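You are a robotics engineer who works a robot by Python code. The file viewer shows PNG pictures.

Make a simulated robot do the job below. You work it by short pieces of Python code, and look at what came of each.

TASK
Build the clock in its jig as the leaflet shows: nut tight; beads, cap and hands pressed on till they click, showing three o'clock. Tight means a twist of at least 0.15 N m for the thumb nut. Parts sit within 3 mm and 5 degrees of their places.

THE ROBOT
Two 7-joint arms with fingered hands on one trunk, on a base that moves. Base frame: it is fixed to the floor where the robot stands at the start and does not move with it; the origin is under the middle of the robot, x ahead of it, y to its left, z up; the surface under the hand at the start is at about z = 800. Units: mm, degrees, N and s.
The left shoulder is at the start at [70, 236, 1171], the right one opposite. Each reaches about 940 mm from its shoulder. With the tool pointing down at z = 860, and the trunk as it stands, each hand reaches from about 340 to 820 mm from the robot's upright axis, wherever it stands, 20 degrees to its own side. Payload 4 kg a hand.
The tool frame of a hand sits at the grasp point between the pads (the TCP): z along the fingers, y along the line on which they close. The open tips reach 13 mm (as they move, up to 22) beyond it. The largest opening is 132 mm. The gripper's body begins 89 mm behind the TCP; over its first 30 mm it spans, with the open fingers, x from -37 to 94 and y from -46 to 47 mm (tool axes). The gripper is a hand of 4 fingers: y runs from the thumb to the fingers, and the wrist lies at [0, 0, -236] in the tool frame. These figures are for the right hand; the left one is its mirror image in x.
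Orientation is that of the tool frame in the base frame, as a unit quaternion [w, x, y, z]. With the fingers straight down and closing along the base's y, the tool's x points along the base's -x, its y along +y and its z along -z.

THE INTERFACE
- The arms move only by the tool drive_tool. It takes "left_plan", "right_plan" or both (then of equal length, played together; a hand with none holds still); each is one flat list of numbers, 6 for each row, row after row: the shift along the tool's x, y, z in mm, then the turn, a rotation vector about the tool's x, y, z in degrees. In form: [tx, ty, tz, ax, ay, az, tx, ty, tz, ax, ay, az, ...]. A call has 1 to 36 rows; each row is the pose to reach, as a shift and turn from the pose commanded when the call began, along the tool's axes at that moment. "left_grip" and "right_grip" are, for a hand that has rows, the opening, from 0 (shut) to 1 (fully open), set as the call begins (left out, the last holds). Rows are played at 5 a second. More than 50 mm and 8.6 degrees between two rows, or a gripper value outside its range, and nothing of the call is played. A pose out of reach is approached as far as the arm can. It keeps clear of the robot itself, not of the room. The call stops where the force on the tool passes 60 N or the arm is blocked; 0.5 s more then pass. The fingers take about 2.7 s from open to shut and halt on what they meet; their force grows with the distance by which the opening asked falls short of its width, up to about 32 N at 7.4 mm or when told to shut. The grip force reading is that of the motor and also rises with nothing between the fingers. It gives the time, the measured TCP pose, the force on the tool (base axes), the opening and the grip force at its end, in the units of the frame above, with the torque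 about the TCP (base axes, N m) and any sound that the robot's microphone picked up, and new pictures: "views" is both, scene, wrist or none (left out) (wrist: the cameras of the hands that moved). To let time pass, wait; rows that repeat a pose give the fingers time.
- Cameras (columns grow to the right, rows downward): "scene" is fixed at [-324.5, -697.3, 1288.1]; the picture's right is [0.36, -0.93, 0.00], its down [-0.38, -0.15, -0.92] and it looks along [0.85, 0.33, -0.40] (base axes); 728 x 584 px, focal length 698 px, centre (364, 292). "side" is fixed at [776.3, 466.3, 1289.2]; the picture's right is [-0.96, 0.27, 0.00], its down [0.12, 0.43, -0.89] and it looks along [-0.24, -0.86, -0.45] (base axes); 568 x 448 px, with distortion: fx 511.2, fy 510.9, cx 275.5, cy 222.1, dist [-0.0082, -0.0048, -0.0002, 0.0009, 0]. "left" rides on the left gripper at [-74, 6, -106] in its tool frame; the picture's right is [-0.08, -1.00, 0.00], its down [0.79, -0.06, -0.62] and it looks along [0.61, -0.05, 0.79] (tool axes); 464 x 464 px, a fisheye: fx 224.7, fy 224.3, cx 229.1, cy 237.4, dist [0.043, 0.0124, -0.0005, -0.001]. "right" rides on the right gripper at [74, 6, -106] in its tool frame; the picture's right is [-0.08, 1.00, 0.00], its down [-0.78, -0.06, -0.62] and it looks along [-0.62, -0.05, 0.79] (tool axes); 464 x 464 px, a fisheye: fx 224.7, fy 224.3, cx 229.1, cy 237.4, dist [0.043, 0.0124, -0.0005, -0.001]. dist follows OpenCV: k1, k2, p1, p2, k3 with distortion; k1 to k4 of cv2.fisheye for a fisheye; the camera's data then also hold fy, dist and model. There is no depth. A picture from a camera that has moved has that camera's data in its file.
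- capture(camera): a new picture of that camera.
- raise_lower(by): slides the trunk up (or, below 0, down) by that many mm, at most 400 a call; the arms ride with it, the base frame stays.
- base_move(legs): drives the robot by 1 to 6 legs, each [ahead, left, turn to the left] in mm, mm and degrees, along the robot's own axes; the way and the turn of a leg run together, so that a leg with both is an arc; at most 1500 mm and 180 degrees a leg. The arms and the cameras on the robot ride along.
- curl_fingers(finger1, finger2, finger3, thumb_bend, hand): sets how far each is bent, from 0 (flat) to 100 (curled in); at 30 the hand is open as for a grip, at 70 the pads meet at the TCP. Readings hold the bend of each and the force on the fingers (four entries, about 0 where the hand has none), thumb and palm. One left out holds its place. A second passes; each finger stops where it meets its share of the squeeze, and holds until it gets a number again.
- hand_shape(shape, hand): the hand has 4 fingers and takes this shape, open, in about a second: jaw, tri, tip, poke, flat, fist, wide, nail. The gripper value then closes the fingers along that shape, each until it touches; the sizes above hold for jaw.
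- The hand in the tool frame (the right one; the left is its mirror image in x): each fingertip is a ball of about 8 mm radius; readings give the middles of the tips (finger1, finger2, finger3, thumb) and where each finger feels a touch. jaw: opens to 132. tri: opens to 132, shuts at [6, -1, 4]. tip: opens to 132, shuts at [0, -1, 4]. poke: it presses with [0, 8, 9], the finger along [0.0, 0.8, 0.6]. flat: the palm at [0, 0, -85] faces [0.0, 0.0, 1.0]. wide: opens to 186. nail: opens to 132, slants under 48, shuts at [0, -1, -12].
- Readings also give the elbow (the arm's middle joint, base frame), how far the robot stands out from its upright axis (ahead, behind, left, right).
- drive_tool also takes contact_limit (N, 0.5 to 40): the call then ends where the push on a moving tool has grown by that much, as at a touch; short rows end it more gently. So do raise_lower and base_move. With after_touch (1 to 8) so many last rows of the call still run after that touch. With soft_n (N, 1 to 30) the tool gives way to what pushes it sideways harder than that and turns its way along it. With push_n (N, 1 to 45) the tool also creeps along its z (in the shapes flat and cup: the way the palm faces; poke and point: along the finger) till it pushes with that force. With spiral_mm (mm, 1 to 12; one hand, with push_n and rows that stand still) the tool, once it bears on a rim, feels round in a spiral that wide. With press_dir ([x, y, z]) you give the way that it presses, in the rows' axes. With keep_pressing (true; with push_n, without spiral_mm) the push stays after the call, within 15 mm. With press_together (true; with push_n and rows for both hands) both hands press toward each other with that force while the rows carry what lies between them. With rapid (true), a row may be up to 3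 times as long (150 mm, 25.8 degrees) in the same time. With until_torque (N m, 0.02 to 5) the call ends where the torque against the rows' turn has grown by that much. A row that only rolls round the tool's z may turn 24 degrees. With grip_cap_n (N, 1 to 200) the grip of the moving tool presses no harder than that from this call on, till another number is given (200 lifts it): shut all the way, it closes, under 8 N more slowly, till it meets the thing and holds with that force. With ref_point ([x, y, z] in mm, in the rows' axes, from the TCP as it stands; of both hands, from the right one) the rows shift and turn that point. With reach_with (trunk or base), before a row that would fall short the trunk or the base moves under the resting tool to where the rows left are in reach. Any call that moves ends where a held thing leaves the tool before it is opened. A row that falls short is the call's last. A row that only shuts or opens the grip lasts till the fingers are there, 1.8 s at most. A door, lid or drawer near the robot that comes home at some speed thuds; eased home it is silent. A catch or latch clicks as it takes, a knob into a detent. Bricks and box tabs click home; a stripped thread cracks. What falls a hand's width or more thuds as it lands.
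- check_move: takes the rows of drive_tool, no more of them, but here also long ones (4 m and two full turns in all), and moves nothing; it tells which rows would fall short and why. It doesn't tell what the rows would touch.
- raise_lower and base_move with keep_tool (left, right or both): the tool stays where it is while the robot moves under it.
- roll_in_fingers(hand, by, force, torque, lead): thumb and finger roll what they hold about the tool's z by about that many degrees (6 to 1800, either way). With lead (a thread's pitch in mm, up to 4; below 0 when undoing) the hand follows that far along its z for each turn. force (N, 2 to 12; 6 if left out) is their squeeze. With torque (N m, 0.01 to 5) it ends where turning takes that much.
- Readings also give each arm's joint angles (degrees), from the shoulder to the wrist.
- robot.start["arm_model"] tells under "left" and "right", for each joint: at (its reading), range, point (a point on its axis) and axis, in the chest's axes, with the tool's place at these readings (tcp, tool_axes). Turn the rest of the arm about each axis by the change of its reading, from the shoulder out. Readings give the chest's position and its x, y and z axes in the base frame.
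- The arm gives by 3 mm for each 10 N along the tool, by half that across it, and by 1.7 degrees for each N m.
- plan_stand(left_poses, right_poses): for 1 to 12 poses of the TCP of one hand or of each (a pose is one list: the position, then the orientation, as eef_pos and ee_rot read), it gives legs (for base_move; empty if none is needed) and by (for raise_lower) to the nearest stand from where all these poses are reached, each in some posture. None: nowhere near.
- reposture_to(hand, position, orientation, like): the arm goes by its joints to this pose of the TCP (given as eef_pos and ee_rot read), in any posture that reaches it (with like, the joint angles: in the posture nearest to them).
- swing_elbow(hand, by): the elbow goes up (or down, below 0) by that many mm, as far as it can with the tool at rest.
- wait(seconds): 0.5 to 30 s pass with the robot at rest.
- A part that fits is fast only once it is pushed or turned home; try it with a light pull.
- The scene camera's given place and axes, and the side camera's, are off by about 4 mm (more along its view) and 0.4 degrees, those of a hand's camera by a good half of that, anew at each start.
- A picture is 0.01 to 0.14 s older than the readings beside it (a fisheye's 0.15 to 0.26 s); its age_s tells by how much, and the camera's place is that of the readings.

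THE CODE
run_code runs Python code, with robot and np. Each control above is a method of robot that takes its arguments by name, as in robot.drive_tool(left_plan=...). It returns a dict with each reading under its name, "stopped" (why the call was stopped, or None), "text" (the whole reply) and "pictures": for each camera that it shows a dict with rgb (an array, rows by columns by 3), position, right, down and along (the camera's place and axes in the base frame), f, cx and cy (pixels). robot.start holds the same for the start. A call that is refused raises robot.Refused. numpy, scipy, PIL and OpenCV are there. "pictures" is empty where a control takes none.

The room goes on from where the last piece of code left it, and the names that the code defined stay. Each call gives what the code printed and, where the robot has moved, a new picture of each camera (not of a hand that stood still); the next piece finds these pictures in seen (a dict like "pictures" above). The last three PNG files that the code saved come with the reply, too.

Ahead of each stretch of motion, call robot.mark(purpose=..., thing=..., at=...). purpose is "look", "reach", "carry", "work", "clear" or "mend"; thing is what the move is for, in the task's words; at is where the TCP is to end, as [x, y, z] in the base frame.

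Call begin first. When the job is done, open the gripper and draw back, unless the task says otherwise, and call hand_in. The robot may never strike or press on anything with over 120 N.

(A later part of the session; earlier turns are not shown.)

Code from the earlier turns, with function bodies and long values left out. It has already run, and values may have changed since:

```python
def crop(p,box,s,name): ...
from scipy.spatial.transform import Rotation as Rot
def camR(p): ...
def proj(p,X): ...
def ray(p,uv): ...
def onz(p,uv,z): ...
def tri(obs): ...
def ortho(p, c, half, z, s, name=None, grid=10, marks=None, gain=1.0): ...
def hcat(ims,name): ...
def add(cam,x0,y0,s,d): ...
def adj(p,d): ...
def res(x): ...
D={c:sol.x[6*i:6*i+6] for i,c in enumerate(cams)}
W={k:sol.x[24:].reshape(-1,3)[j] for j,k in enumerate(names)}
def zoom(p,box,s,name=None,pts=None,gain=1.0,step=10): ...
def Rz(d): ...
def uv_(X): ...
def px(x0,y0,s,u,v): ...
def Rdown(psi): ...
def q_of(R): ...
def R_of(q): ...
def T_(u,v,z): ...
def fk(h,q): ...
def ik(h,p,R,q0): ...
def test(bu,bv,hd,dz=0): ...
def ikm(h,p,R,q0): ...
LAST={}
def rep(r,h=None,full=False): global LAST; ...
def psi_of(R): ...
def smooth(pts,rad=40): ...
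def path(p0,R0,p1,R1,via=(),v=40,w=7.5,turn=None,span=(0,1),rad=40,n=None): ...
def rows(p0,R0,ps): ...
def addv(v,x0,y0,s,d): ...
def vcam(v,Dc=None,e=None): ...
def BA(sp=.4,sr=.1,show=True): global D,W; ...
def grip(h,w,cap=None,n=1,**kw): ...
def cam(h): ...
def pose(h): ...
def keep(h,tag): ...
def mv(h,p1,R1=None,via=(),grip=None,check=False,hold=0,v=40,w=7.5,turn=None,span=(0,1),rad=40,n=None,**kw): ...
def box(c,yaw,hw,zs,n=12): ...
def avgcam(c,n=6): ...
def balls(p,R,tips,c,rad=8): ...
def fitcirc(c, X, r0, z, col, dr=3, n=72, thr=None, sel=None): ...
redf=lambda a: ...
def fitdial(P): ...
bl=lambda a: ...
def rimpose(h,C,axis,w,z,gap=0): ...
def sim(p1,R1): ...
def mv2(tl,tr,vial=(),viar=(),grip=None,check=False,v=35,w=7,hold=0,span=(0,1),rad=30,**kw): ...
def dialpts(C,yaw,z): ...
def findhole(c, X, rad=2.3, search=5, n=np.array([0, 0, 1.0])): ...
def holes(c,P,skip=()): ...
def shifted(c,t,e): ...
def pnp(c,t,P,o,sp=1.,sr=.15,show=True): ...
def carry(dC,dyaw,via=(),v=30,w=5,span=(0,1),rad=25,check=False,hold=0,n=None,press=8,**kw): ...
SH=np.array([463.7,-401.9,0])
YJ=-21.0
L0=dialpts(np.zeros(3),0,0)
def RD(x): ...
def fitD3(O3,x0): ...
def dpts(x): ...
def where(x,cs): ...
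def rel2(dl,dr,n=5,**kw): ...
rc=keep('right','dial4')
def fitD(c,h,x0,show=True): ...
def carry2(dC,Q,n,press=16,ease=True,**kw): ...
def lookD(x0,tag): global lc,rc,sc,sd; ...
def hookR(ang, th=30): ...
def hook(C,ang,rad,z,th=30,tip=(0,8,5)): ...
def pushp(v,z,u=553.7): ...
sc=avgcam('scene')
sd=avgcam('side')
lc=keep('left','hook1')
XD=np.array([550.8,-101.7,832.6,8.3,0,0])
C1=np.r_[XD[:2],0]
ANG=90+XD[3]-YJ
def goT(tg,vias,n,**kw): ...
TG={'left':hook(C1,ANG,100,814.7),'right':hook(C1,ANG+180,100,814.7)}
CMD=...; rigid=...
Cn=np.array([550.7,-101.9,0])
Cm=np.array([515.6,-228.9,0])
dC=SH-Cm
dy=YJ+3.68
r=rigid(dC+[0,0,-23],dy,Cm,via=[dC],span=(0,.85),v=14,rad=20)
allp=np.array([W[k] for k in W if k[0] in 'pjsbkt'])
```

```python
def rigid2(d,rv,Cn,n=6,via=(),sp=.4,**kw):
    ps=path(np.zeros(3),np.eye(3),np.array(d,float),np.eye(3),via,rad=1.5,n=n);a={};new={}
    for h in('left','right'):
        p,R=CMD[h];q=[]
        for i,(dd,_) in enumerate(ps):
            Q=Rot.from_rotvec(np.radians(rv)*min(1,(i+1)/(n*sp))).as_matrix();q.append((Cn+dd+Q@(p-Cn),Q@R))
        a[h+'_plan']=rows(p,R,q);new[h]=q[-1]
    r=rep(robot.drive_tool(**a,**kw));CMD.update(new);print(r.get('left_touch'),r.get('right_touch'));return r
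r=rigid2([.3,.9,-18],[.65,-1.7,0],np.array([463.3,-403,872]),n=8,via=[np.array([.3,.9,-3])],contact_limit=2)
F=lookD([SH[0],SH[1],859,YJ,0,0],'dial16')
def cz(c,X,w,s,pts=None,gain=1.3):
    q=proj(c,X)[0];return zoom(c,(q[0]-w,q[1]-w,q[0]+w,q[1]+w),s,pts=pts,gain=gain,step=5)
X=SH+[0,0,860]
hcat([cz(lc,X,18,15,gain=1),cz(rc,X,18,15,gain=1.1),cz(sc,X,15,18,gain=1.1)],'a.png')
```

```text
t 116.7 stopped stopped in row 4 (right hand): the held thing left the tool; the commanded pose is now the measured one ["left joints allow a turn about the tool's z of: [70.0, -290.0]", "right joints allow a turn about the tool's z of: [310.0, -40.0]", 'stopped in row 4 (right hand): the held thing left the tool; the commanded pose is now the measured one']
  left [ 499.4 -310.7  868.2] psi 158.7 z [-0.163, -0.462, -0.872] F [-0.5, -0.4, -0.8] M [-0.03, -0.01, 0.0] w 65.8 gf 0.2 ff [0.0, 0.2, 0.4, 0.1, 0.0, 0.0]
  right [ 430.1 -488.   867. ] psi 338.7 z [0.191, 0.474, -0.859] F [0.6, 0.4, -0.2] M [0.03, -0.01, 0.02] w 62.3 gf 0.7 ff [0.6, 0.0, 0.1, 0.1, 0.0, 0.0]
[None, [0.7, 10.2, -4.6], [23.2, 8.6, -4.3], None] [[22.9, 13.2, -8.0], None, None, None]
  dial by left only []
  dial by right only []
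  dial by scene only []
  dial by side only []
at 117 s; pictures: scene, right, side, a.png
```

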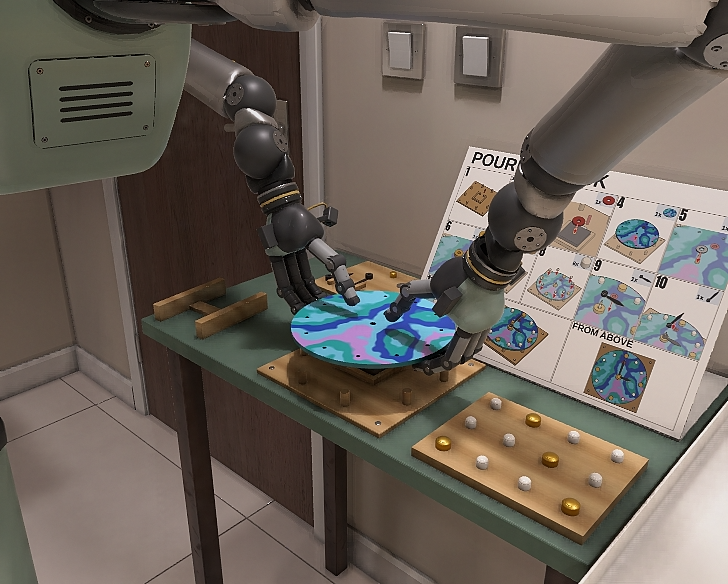

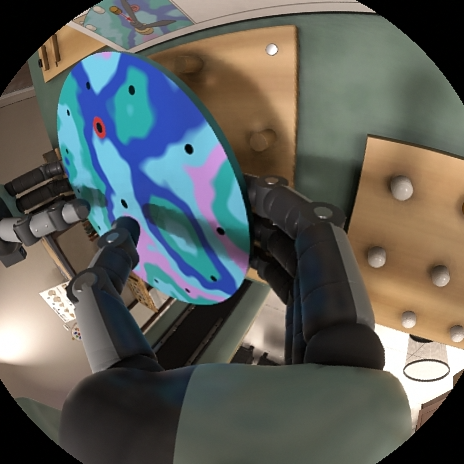

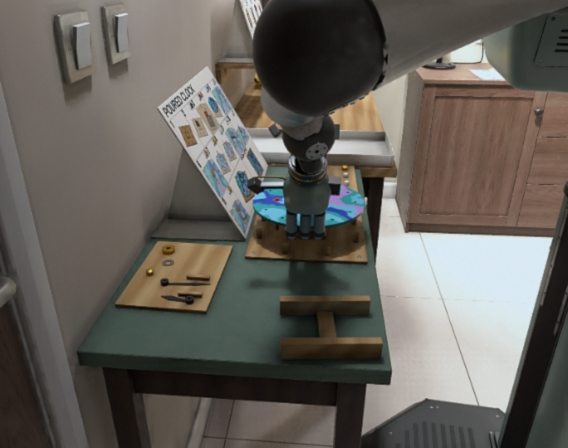

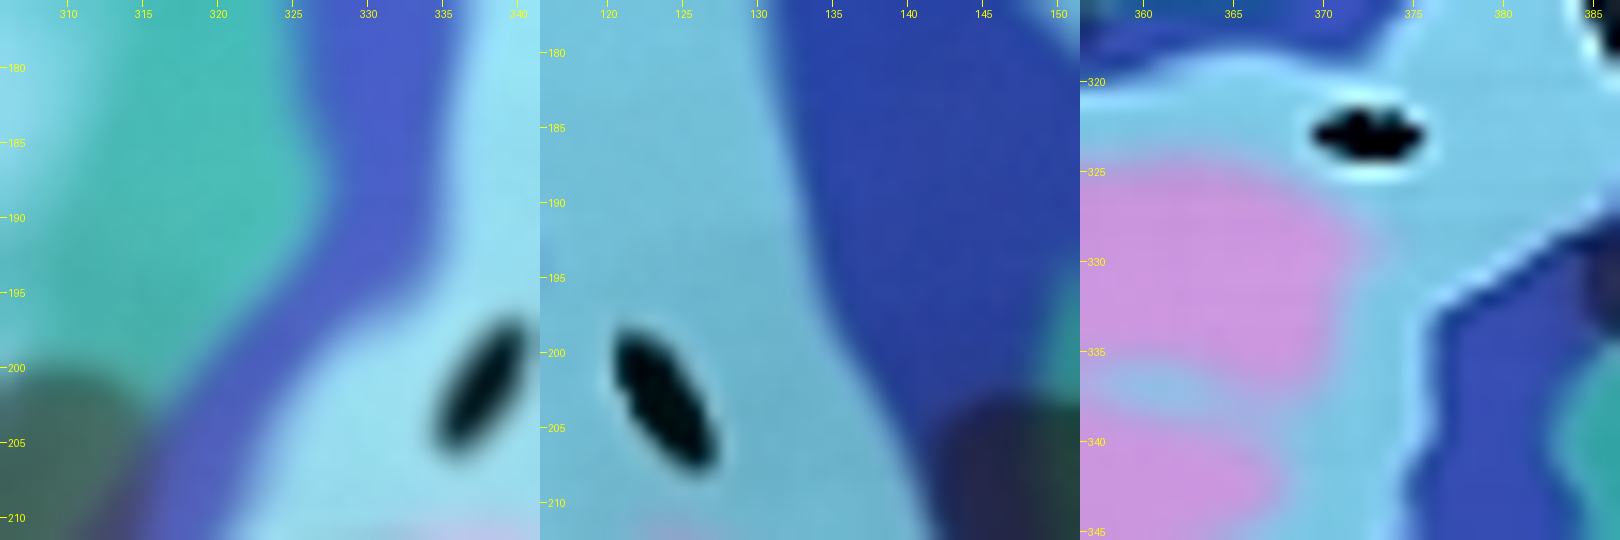

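```python
F=lookD([SH[0],SH[1],872,YJ,0,0],'dial16')
CMD={h:pose(h) for h in('left','right')}
```

```text
dial by left [ 463.19 -403.2   873.57  -20.58   -0.31   -1.11] in tool [  1.1  -88.92  43.43] yaw rel 180.61 9 res 0.19
  dial by right [ 462.16 -401.55  871.6   -20.74   -0.28   -0.73] in tool [ -0.38 -82.22  41.62] yaw rel 0.59 13 res 0.27
  dial by scene [ 463.32 -402.92  873.02  -20.65   -0.06   -0.13]  12 res 3.07
  dial by side only ['dr']
at 117 s; pictures: none, as the robot has not moved
```

```python
r=rigid2([.5,.6,-14],[0,0,-.3],np.array([463,-402.6,868]),n=7,via=[np.array([.5,.6,-2])],contact_limit=2)
dz=np.mean([pose(h)[0][2] for h in('left','right')])+5.3
F=lookD([SH[0],SH[1],dz,YJ,0,0],'dial17')
X=SH+[0,0,dz+2]
hcat([cz(lc,X,18,15,gain=1),cz(rc,X,18,15,gain=1.1),cz(sc,X,15,18,gain=1.1)],'a.png')
```

```text
t 117.6 stopped stopped in row 2 (left hand): the held thing left the tool; the commanded pose is now the measured one ["left joints allow a turn about the tool's z of: [70.0, -290.0]", "right joints allow a turn about the tool's z of: [310.0, -40.0]", 'stopped in row 2 (left hand): the held thing left the tool; the commanded pose is now the measured one']
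  left [ 499.5 -310.7  868. ] psi 158.7 z [-0.16, -0.46, -0.873] F [0.9, 0.9, -0.6] M [-0.01, 0.01, 0.01] w 65.8 gf 0.2 ff [0.0, 0.8, 0.1, 0.1, 0.1, 0.1]
  right [ 430.3 -488.2  866.5] psi 338.7 z [0.191, 0.474, -0.859] F [-0.9, -0.3, -0.3] M [0.02, 0.0, -0.02] w 61.4 gf 1.0 ff [0.0, 0.9, 0.0, 0.0, 0.0, 0.0]
[None, [0.5, 9.4, -6.2], None, None] [None, [-0.7, 15.2, -11.7], None, None]
  dial by left [ 462.88 -404.35  873.43  -20.47   -0.25   -0.84] in tool [  0.97 -89.9   43.9 ] yaw rel 180.71 9 res 0.23
  dial by right [ 463.38 -403.31  873.65  -20.73    0.16   -0.17] in tool [ -0.24 -81.98  41.02] yaw rel 0.63 13 res 0.42
  dial by scene [ 463.21 -403.56  873.77  -20.44   -0.43   -1.18]  10 res 0.16
  dial by side only ['dr']
at 118 s; pictures: scene, side, a.png
```

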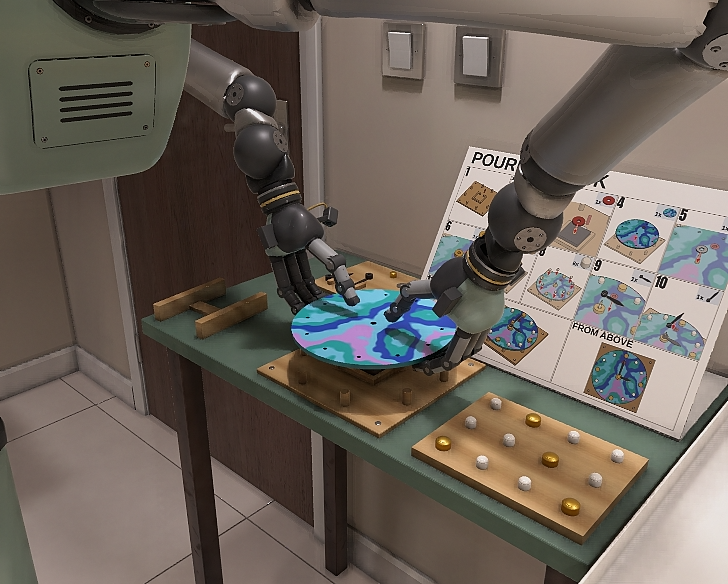

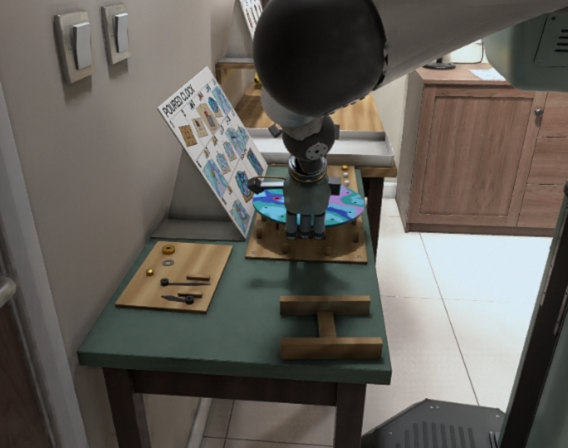

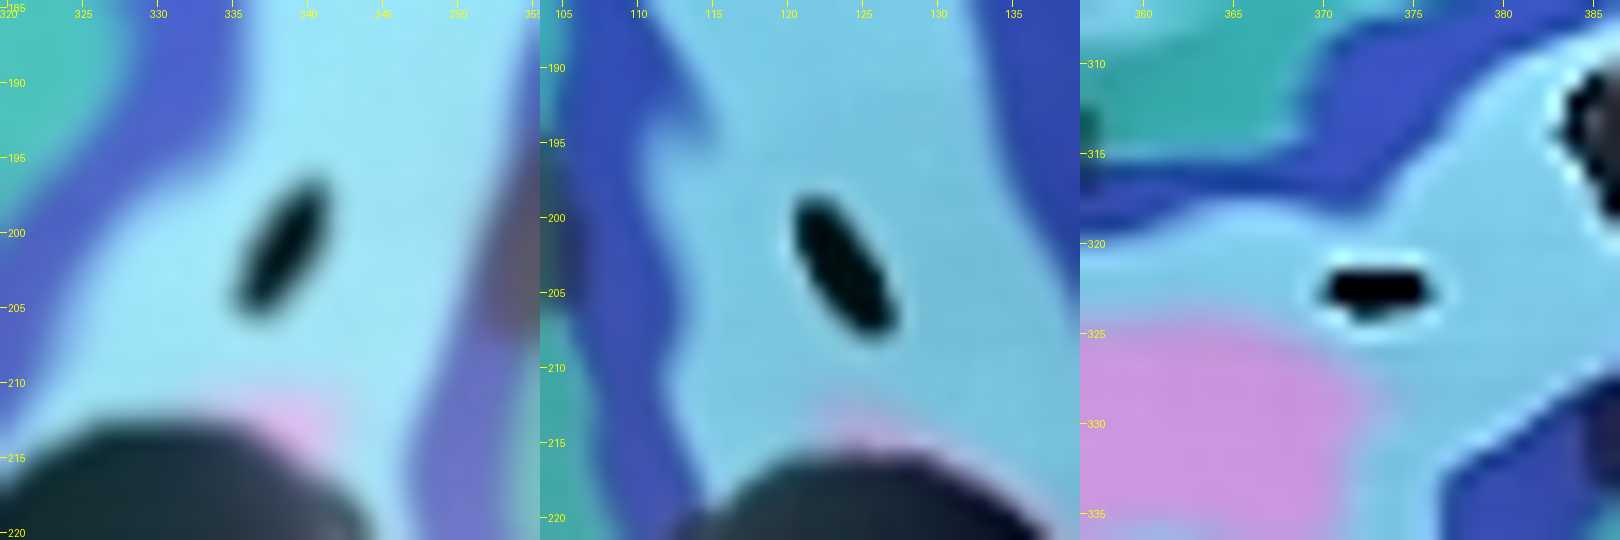

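```python
print(CMD)
print(pose('left'),pose('right'))
```

```text
{'left': (array([ 501.01, -311.11,  854.21]), array([[-0.93,  0.33, -0.16],
       [ 0.37,  0.81, -0.46],
       [-0.02, -0.49, -0.87]])), 'right': (array([ 429.16, -486.57,  851.36]), array([[ 0.93, -0.31,  0.19],
       [-0.37, -0.8 ,  0.47],
       [ 0.01, -0.51, -0.86]]))}
(array([ 499.98, -311.59,  868.06]), array([[-0.93,  0.32, -0.16],
       [ 0.36,  0.81, -0.46],
       [-0.02, -0.49, -0.87]])) (array([ 430.34, -488.54,  866.78]), array([[ 0.93, -0.31,  0.19],
       [-0.36, -0.8 ,  0.48],
       [ 0.  , -0.51, -0.86]]))
at 118 s; pictures: none, as the robot has not moved
```

```python
res=lookD([463.2,-403.7,873.6,-20.5,0,0],'re1')
tipP=np.array([[*SH,864.5],[*SH,850],[*SH,842],[521.3,-424.1,832.5]])
hcat([zoom(lc,(0,0,464,464),1.6,pts=tipP),zoom(rc,(0,0,464,464),1.6,pts=tipP)]).save('a.png')
hcat([cz(sc,[*SH,850],110,3.5,pts=tipP),cz(sd,[*SH,850],90,4.2,pts=tipP)]).save('b.png')
print(LAST['text'])
```

```text
dial by left [ 462.86 -404.37  873.53  -20.48   -0.32   -0.74] in tool [  0.99 -89.96  43.83] yaw rel 180.70 11 res 0.50
  dial by right [ 463.38 -403.31  873.65  -20.73    0.16   -0.17] in tool [ -0.24 -81.98  41.02] yaw rel 0.63 13 res 0.44
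  dial by scene [ 463.06 -403.62  873.85  -20.44   -0.43   -1.18]  10 res 0.16
  dial by side only ['dr']
Traceback (most recent call last):
  File "code75", line 3, in <module>
    tipP=np.array([[*SH,864.5],[*SH,850],[*SH,842],[521.3,-424.1,832.5]])
ValueError: setting an array element with a sequence. The requested array has an inhomogeneous shape after 1 dimensions. The detected shape was (4,) + inhomogeneous part.
at 118 s; pictures: none, as the robot has not moved
```

```python
print(SH)
S2=np.array(SH)[:2]
tipP=np.array([[*S2,864.5],[*S2,850],[*S2,842],[521.3,-424.1,832.5]])
hcat([zoom(lc,(0,0,464,464),1.6,pts=tipP,step=50),zoom(rc,(0,0,464,464),1.6,pts=tipP,step=50)]).save('a.png')
hcat([cz(sc,[*S2,850],110,3.5,pts=tipP),cz(sd,[*S2,850],90,4.2,pts=tipP)]).save('b.png')
print(LAST['text'])
```

```text
[ 463.7 -401.9    0. ]
Traceback (most recent call last):
  File "code76", line 5, in <module>
    hcat([zoom(lc,(0,0,464,464),1.6,pts=tipP,step=50),zoom(rc,(0,0,464,464),1.6,pts=tipP,step=50)]).save('a.png')
    ~~~~^^^^^^^^^^^^^^^^^^^^^^^^^^^^^^^^^^^^^^^^^^^^^^^^^^^^^^^^^^^^^^^^^^^^^^^^^^^^^^^^^^^^^^^^^^^
TypeError: hcat() missing 1 required positional argument: 'name'
at 118 s; pictures: none, as the robot has not moved
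```

```python
hcat([zoom(lc,(0,0,464,464),1.6,pts=tipP,step=50),zoom(rc,(0,0,464,464),1.6,pts=tipP,step=50)],'a.png')
hcat([cz(sc,[*S2,850],110,3.5,pts=tipP),cz(sd,[*S2,850],90,4.2,pts=tipP)],'b.png')
print(LAST['text'])
```

```text
t: 117.6
left_eef_pos: [499.5, -310.7, 868.0]
left_ee_rot: [-0.037, 0.181, 0.951, -0.249]
left_ft_force: [0.9, 0.9, -0.6]
left_moment: [-0.01, 0.01, 0.01]
left_grip_width: 65.8
left_grasp_force: 0.2
left_shape: fingers
left_bend: [68.0, 70.0, 70.0, 40.0]
left_finger forces: [0.0, 0.8, 0.1, 0.1, 0.1, 0.1]
left_fingertips: [[-23.6, 11.3, 4.6], [-0.4, 5.8, 5.8], [22.7, 7.8, 5.1], [-0.1, -64.8, 3.5]]
left_touch: [-, [0.5, 9.4, -6.2], -, -]
left_joint angles: [73.1, 43.0, -106.5, 119.6, -40.4, -17.7, -111.2]
left_elbow: [633.1, 91.8, 1234.8]
right_eef_pos: [430.3, -488.2, 866.5]
right_ee_rot: [-0.26, 0.948, -0.177, 0.052]
right_ft_force: [-0.9, -0.3, -0.3]
right_moment: [0.02, 0.0, -0.02]
right_grip_width: 61.4
right_grasp_force: 1.0
right_shape: fingers
right_bend: [70.0, 71.0, 70.0, 40.0]
right_finger forces: [0.0, 0.9, 0.0, 0.0, 0.0, 0.0]
right_fingertips: [[23.7, 7.3, 6.4], [-0.2, 5.6, 5.0], [-22.8, 8.0, 5.3], [-0.3, -65.7, 2.9]]
right_touch: [-, [-0.7, 15.2, -11.7], -, -]
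right_joint angles: [87.5, 55.6, -123.3, 113.4, -34.6, 6.2, -133.9]
right_elbow: [156.7, -740.7, 1296.3]
left joints allow a turn about the tool's z of: [70.0, -290.0]
right joints allow a turn about the tool's z of: [310.0, -40.0]
trunk travel left (down, up): [-802.0, 138.0]
robot x, y, heading: [133.4, -158.9, -27.0]
stands out: [522.0, 288.0, 524.0, 589.0]
chest position: [136.6, -161.2, 1322.6]
chest axes: [[0.8893, -0.4574, -0.0033], [0.4574, 0.8893, 0.0005], [0.0027, -0.002, 1.0]]
stopped in row 2 (left hand): the held thing left the tool; the commanded pose is now the measured one
at 118 s; pictures: a.png, b.png
```

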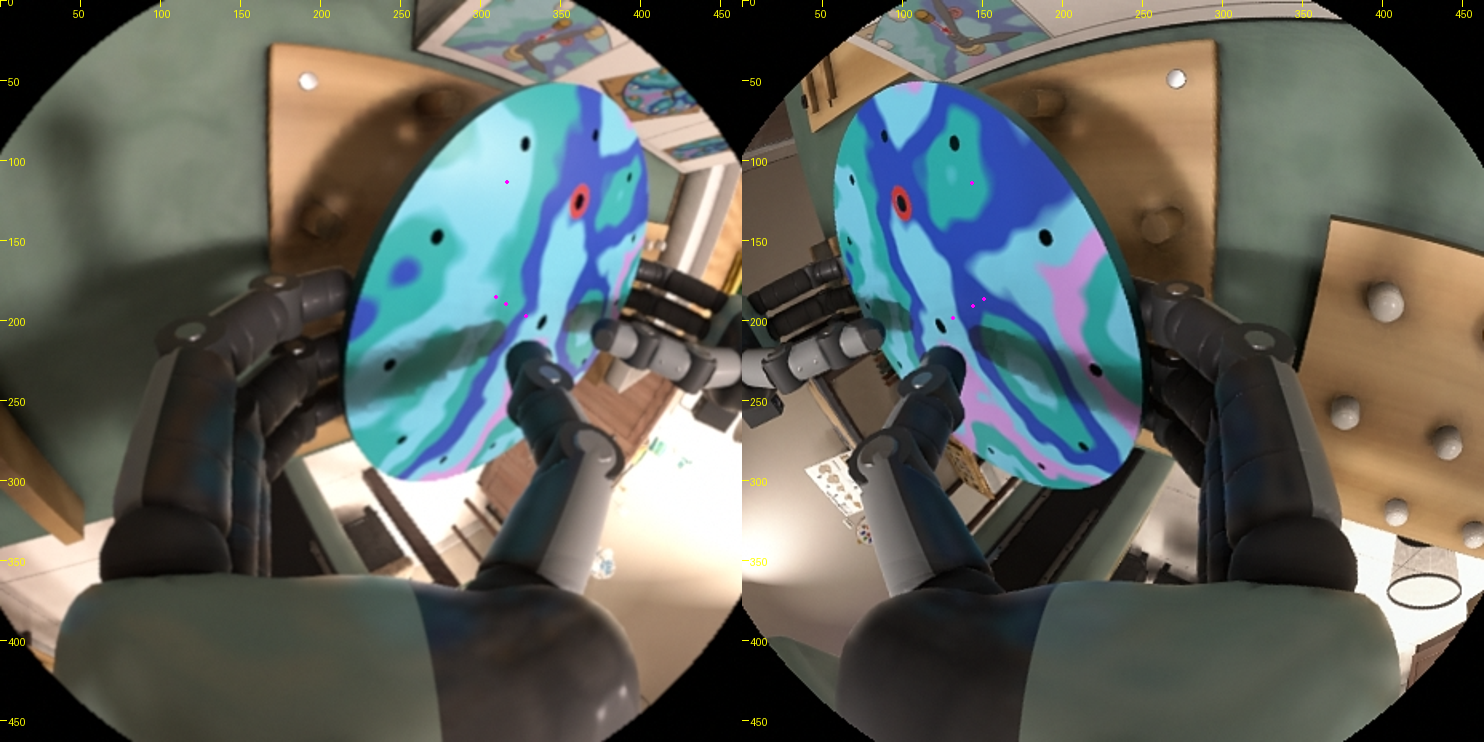

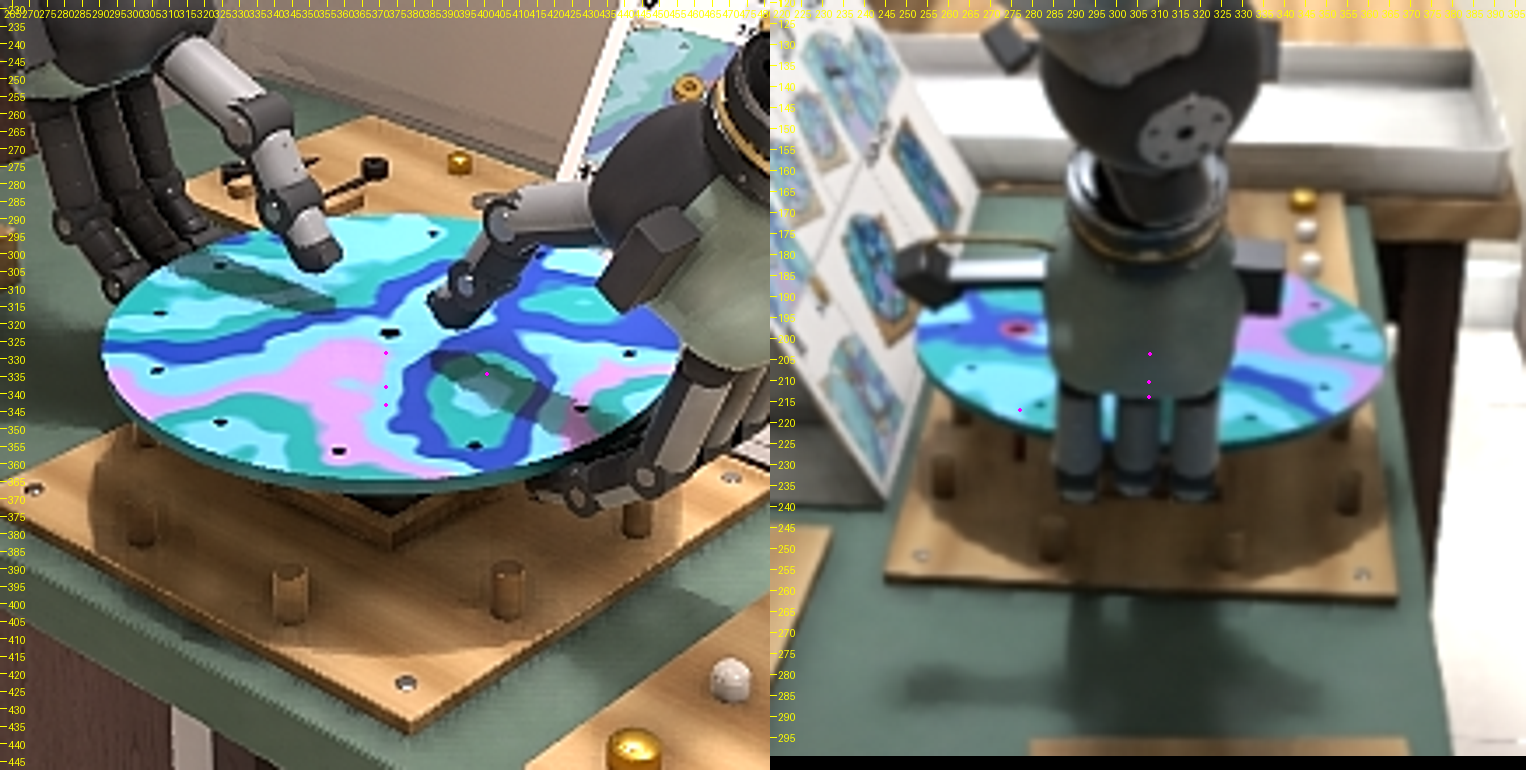

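```python
CMD={h:pose(h) for h in('left','right')}
Cn=np.array([463.1,-403.7,873.6])
robot.mark(purpose='carry',thing='dial',at=[430.8,-486.6,852.5])
r=rigid2([0.55,1.75,-14.0],[0,0,-0.4],Cn,n=7,via=[np.array([0.55,1.75,-2.0])])
res=lookD([463.6,-402,859.6,-20.9,0,0],'d3')
hcat([zoom(lc,(200,30,440,330),2.8,pts=tipP,step=50),zoom(rc,(30,30,270,330),2.8,pts=tipP,step=50)],'a.png')
hcat([cz(sc,[*S2,850],110,3.5,pts=tipP),cz(sd,[*S2,850],90,4.2,pts=tipP)],'b.png')
```

```text
t 119.5 stopped None ["left joints allow a turn about the tool's z of: [60.0, -300.0]", "right joints allow a turn about the tool's z of: [310.0, -40.0]"]
  left [ 500.6 -308.8  853.6] psi 158.4 z [-0.164, -0.459, -0.873] F [0.1, 1.4, -0.7] M [-0.01, -0.02, 0.02] w 65.8 gf 0.4 ff [0.0, 0.8, 0.1, 0.0, 0.0, 0.0]
  right [ 429.1 -485.6  853. ] psi 338.2 z [0.195, 0.473, -0.859] F [1.0, -0.2, -1.7] M [0.02, 0.0, -0.01] w 62.1 gf 0.6 ff [0.2, 0.4, 0.3, 0.0, 0.1, 0.0]
[None, [0.2, 8.1, -4.6], None, None] None
  dial by left [ 463.44 -403.6   858.77  -20.95   -0.09   -0.37] in tool [  0.99 -91.44  44.54] yaw rel 180.83 11 res 0.24
  dial by right [ 463.99 -401.94  857.9   -21.02   -0.06   -0.3 ] in tool [ -0.56 -80.86  40.72] yaw rel 0.80 13 res 0.35
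  dial by scene [ 462.33 -403.03  858.75  -20.95   -0.08    0.31]  11 res 0.14
  dial by side only ['h1', 'dr']
at 120 s; pictures: scene, right, left, side, a.png, b.png
```

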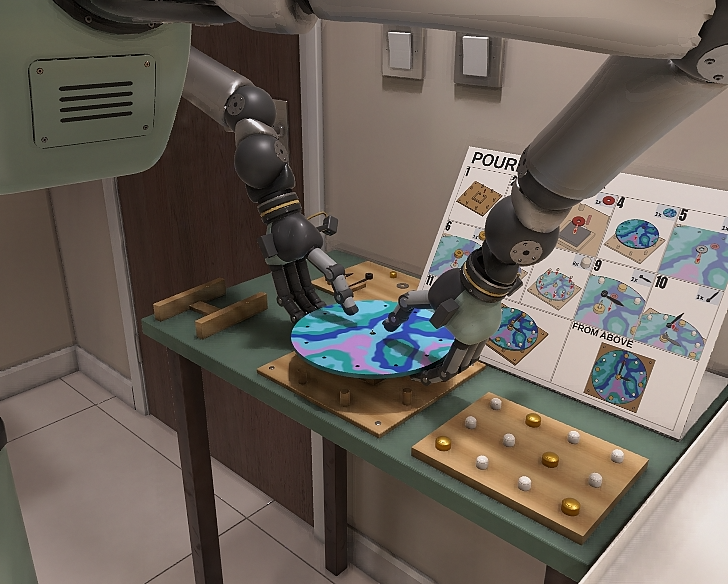

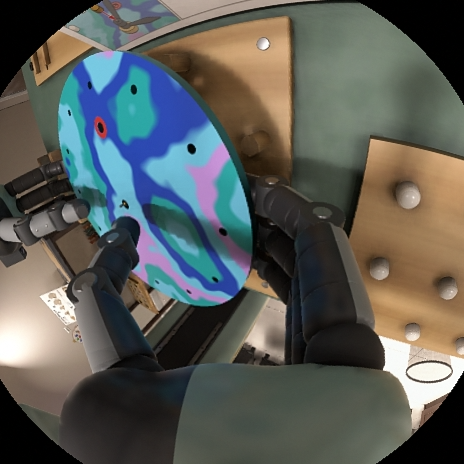

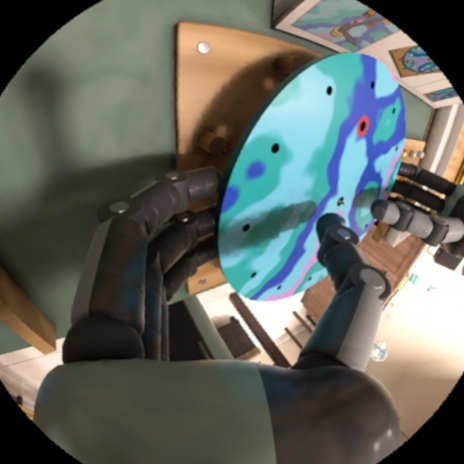

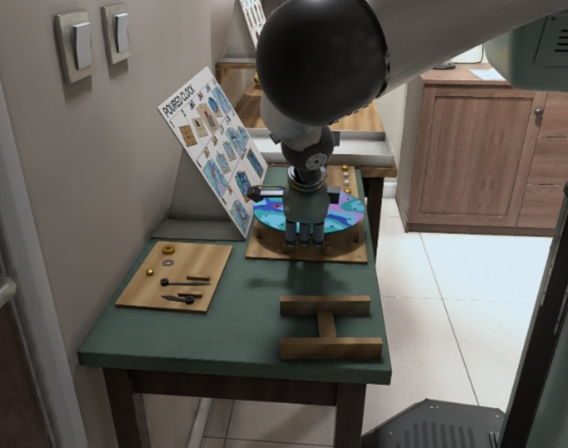

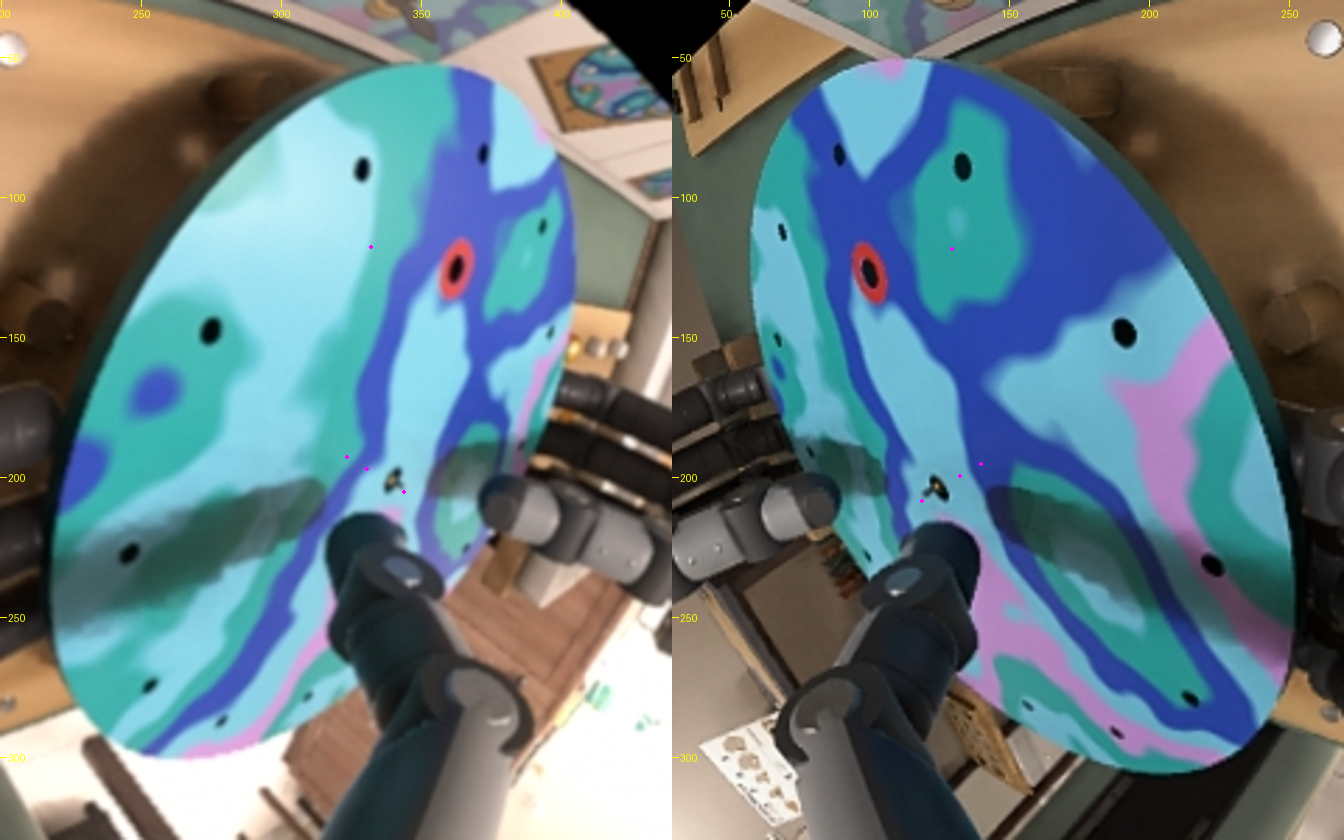

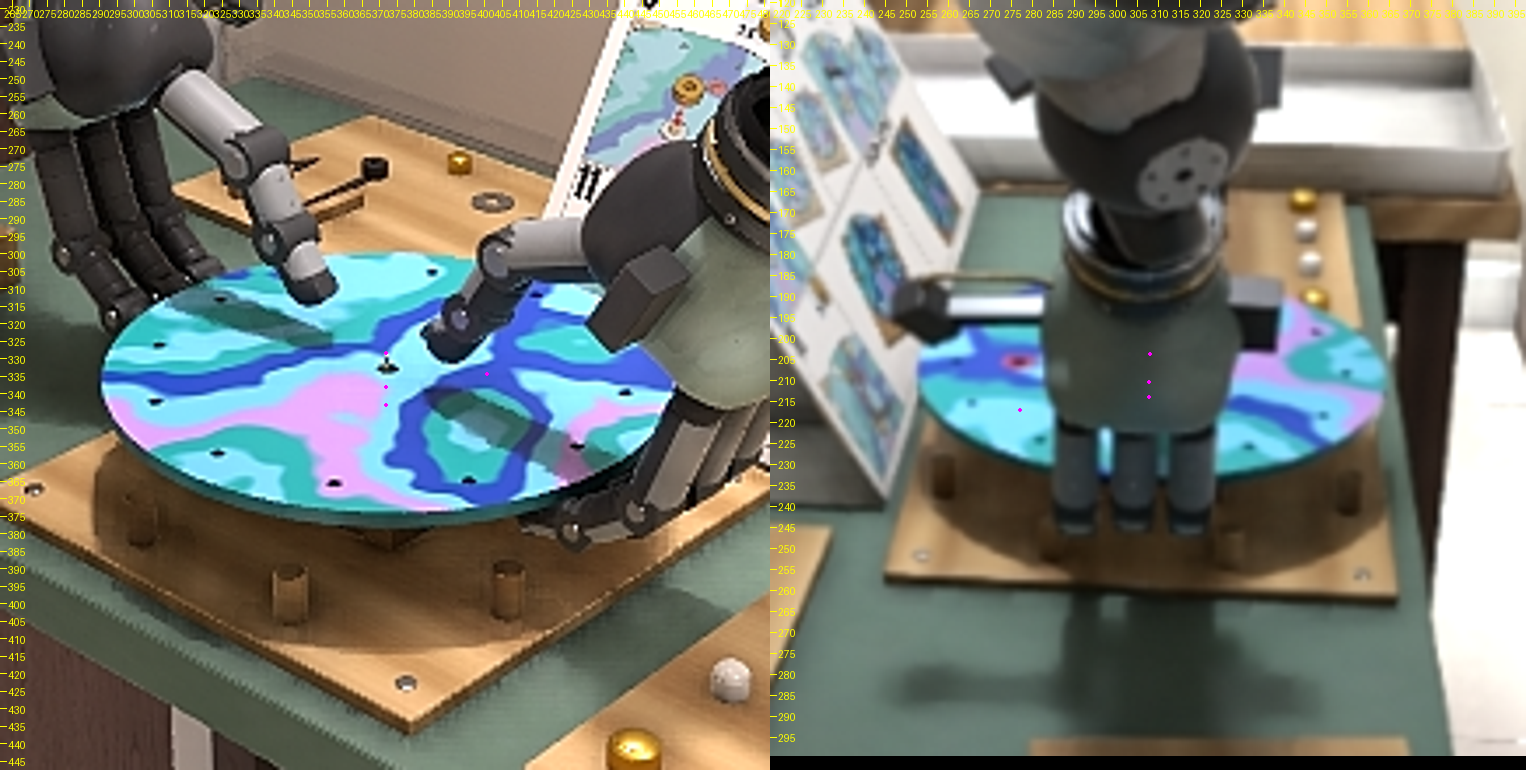

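```python
def avgh(h,n=5):
    ps=[robot.capture(camera=h)['pictures'][h] for i in range(n)];q=adj(ps[0],D[h]);q['rgb']=np.mean([x['rgb'].astype(float) for x in ps],0);return q
la=avgh('left');ra=avgh('right')
X=[*S2,860]
hcat([cz(la,X,12,20,gain=1.0),cz(ra,X,12,20,gain=1.0),cz(sc,X,10,24,gain=1.0)],'a.png')
```

```text
at 120 s; pictures: a.png
```

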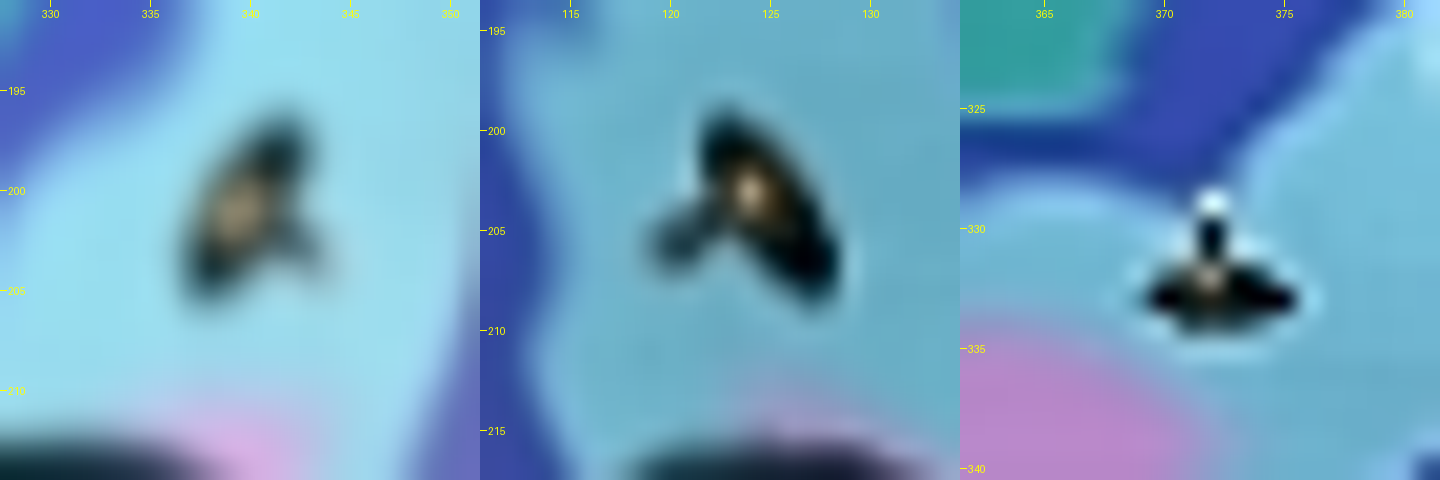

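```python
def indial(obs,x0):
    A=np.zeros((3,3));b=np.zeros(3);rs=[]
    for h,c,uv in obs:
        x=fitD(c,h,np.array(x0,float));o=c['position'];d=ray(c,uv)
        d=np.array(d).reshape(-1)[-3:]
        o2=RD(x).T@(o-x[:3]);d2=RD(x).T@d;d2/=np.linalg.norm(d2)
        M=np.eye(3)-np.outer(d2,d2);A+=M;b+=M@o2;rs.append((o2,M))
    X=np.linalg.solve(A,b);print('in dial',X,'res',[round(float(np.linalg.norm(M@(X-o))),2) for o,M in rs],'world offset',RD(x)@X);return X
x0=[463.3,-402.8,858.5,-21,0,0]
indial([('left',la,(342.7,203.4)),('right',ra,(120.0,205.7)),('scene',sc,(372.0,329.2))],x0)
print(L0)
```

```text
  dial by left [ 463.44 -403.6   858.76  -20.95   -0.09   -0.37] in tool [  0.99 -91.44  44.54] yaw rel 180.83 11 res 0.24
  dial by right [ 463.99 -401.93  857.89  -21.02   -0.05   -0.3 ] in tool [ -0.56 -80.86  40.73] yaw rel 0.81 13 res 0.37
  dial by scene [ 462.47 -402.98  858.67  -20.95   -0.08    0.31]  11 res 0.14
in dial [0.58 1.4  4.31] res [0.33, 0.32, 0.52] world offset [1.06 1.1  4.31]
{'h12': array([92.,  0.,  0.]), 'h1': array([ 79.67, -46.  ,   0.  ]), 'h2': array([ 46.  , -79.67,   0.  ]), 'h3': array([  0., -92.,   0.]), 'h4': array([-46.  , -79.67,   0.  ]), 'h5': array([-79.67, -46.  ,   0.  ]), 'h6': array([-92.,  -0.,   0.]), 'h7': array([-79.67,  46.  ,   0.  ]), 'h8': array([-46.  ,  79.67,   0.  ]), 'h9': array([-0., 92.,  0.]), 'h10': array([46.  , 79.67,  0.  ]), 'h11': array([79.67, 46.  ,  0.  ]), 'dc': array([0., 0., 0.]), 'dr': array([62.,  0.,  0.])}
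at 120 s; pictures: none, as the robot has not moved
```

```python
indial([('left',la,(339.7,201.0)),('right',ra,(124.9,203.8)),('scene',sc,(372.4,332.8))],x0)
ims=[]
for h,c in(('left',la),('right',ra),('scene',sc)):
    x=fitD(c,h,np.array(x0,float))
    a=np.radians(np.arange(0,360,20));ring=np.c_[4.25*np.cos(a),4.25*np.sin(a),0*a]
    P=np.r_[ring,[[0.3,1.0,z] for z in(0,1,2,3,4,5,6)]]
    ims.append(cz(c,x[:3],10,24,pts=x[:3]+P@RD(x).T,gain=1.2))
hcat(ims,'a.png')
```

```text
dial by left [ 463.44 -403.6   858.76  -20.95   -0.09   -0.37] in tool [  0.99 -91.44  44.54] yaw rel 180.83 11 res 0.24
  dial by right [ 463.99 -401.93  857.89  -21.02   -0.05   -0.3 ] in tool [ -0.56 -80.86  40.73] yaw rel 0.81 13 res 0.37
  dial by scene [ 462.47 -402.98  858.67  -20.95   -0.08    0.31]  11 res 0.14
in dial [ 0.12  0.02 -0.01] res [0.09, 0.02, 0.09] world offset [ 0.12 -0.02 -0.01]
  dial by left [ 463.44 -403.6   858.76  -20.95   -0.09   -0.37] in tool [  0.99 -91.44  44.54] yaw rel 180.83 11 res 0.24
  dial by right [ 463.99 -401.93  857.89  -21.02   -0.05   -0.3 ] in tool [ -0.56 -80.86  40.73] yaw rel 0.81 13 res 0.37
  dial by scene [ 462.47 -402.98  858.67  -20.95   -0.08    0.31]  11 res 0.14
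at 120 s; pictures: a.png
```

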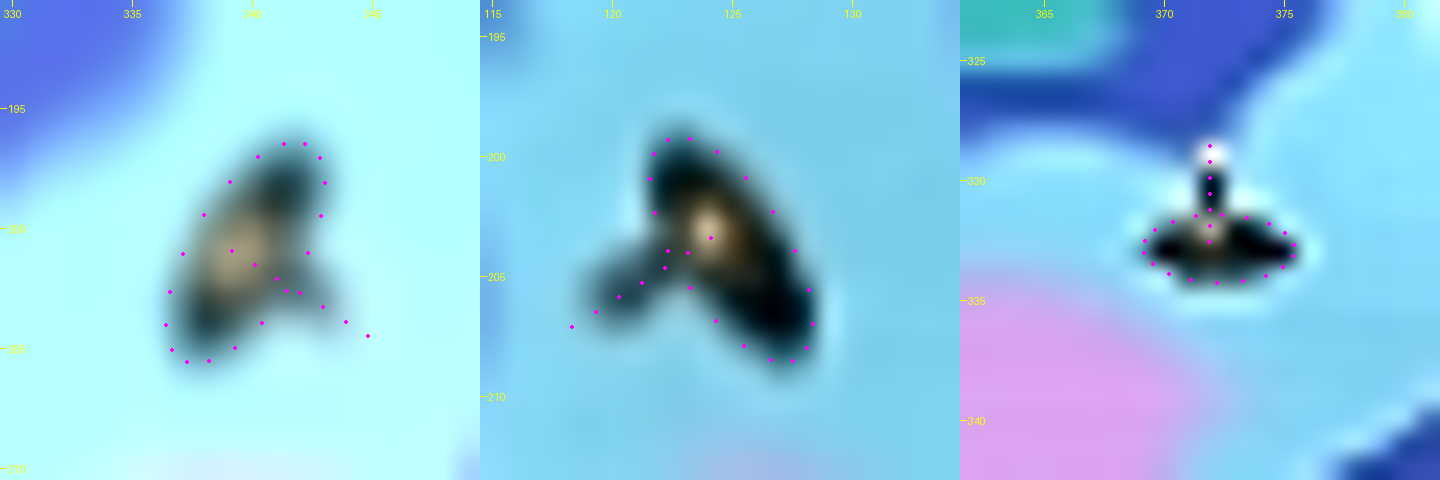

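```python
Cn=np.array([463.0,-402.9,858.6])
robot.mark(purpose='carry',thing='dial',at=[430.2,-485.0,843.8])
r=rigid2([0.77,0.9,-9.0],[0,0,0],Cn,n=6,via=[np.array([0.77,0.9,-1.0])])
x0=[463.7,-402,849.6,-21,0,0]
res=lookD(x0,'d4');la=avgh('left');ra=avgh('right')
ims=[]
for h,c in(('left',la),('right',ra),('scene',sc)):
    x=fitD(c,h,np.array(x0,float))
    a=np.radians(np.arange(0,360,20));ring=np.c_[4.25*np.cos(a),4.25*np.sin(a),0*a]
    P=np.r_[ring,[[0,0,z] for z in range(0,16,2)]]
    ims.append(cz(c,x[:3]+[0,0,5],14,17,pts=x[:3]+P@RD(x).T,gain=1.2))
hcat(ims,'a.png')
where(res['scene'],[('left',la),('right',ra)])
print(uv_(np.array([*S2,0])))
```

```text
t 121.2 stopped None ["left joints allow a turn about the tool's z of: [60.0, -300.0]", "right joints allow a turn about the tool's z of: [310.0, -40.0]"]
  left [ 501.6 -308.8  845.6] psi 158.3 z [-0.164, -0.459, -0.873] F [0.4, 0.2, -0.5] M [-0.05, -0.03, 0.02] w 65.8 gf 0.6 ff [0.0, 0.1, 0.5, 0.0, 0.1, 0.0]
  right [ 431.1 -486.1  844.3] psi 338.2 z [0.195, 0.473, -0.859] F [0.0, 0.0, -0.8] M [0.01, 0.02, 0.03] w 62.0 gf 0.1 ff [0.5, 0.2, 0.1, 0.1, 0.1, 0.0]
[None, None, [22.1, 7.4, -1.6], None] [[22.5, 14.5, -8.8], None, None, None]
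  dial by left [ 464.2  -402.23  849.53  -20.91   -0.46    0.18] in tool [  1.13 -90.3   44.74] yaw rel 180.83 12 res 0.58
  dial by right [ 465.03 -401.08  849.98  -21.16   -0.28    0.29] in tool [ -0.43 -80.54  41.35] yaw rel 0.75 13 res 0.38
  dial by scene [ 464.2  -401.78  849.89  -20.91   -0.34    0.72]  11 res 0.26
  dial by side only []
  dial by left [ 464.2  -402.24  849.53  -20.91   -0.46    0.18] in tool [  1.13 -90.3   44.74] yaw rel 180.83 12 res 0.56
  dial by right [ 465.03 -401.08  849.98  -21.17   -0.28    0.28] in tool [ -0.42 -80.54  41.34] yaw rel 0.74 13 res 0.38
  dial by scene [ 464.2  -401.78  849.89  -20.91   -0.34    0.72]  11 res 0.26
  pnp [-0.04  0.49  0.2   0.11  0.46  0.01] {'h12': 0.1, 'h1': 0.1, 'h2': 0.2, 'h3': 0.4, 'h6': 0.7, 'h7': 0.2, 'h8': 0.3, 'h9': 0.2, 'h10': 0.1, 'h11': 0.1, 'dc': 0.3, 'dr': 0.1}
left [ 580.11 -106.51  844.95] tips r,z rel. dial top [(111.3, -12.9), (107.2, -14.4), (108.1, -14.0), (42.2, 24.0)] [array([ 580.29, -100.14,  834.41]), array([ 579.32, -164.8 ,  873.46])]
  pnp [-0.56 -0.79  0.17 -0.05  0.38  0.21] {'h12': 0.1, 'h1': 0.0, 'h2': 0.2, 'h3': 0.3, 'h4': 0.1, 'h5': 0.1, 'h6': 0.3, 'h8': 0.4, 'h9': 0.1, 'h10': 0.0, 'h11': 0.1, 'dc': 0.5, 'dr': 0.2}
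right [ 577.47 -297.51  844.37] tips r,z rel. dial top [(97.8, -15.0), (95.4, -15.6), (97.0, -15.3), (32.6, 25.2)] [array([ 577.12, -302.77,  835.21]), array([ 577.73, -239.51,  875.38])]
[ 577.49 -207.47    0.  ]
at 121 s; pictures: scene, right, left, side, a.png
```

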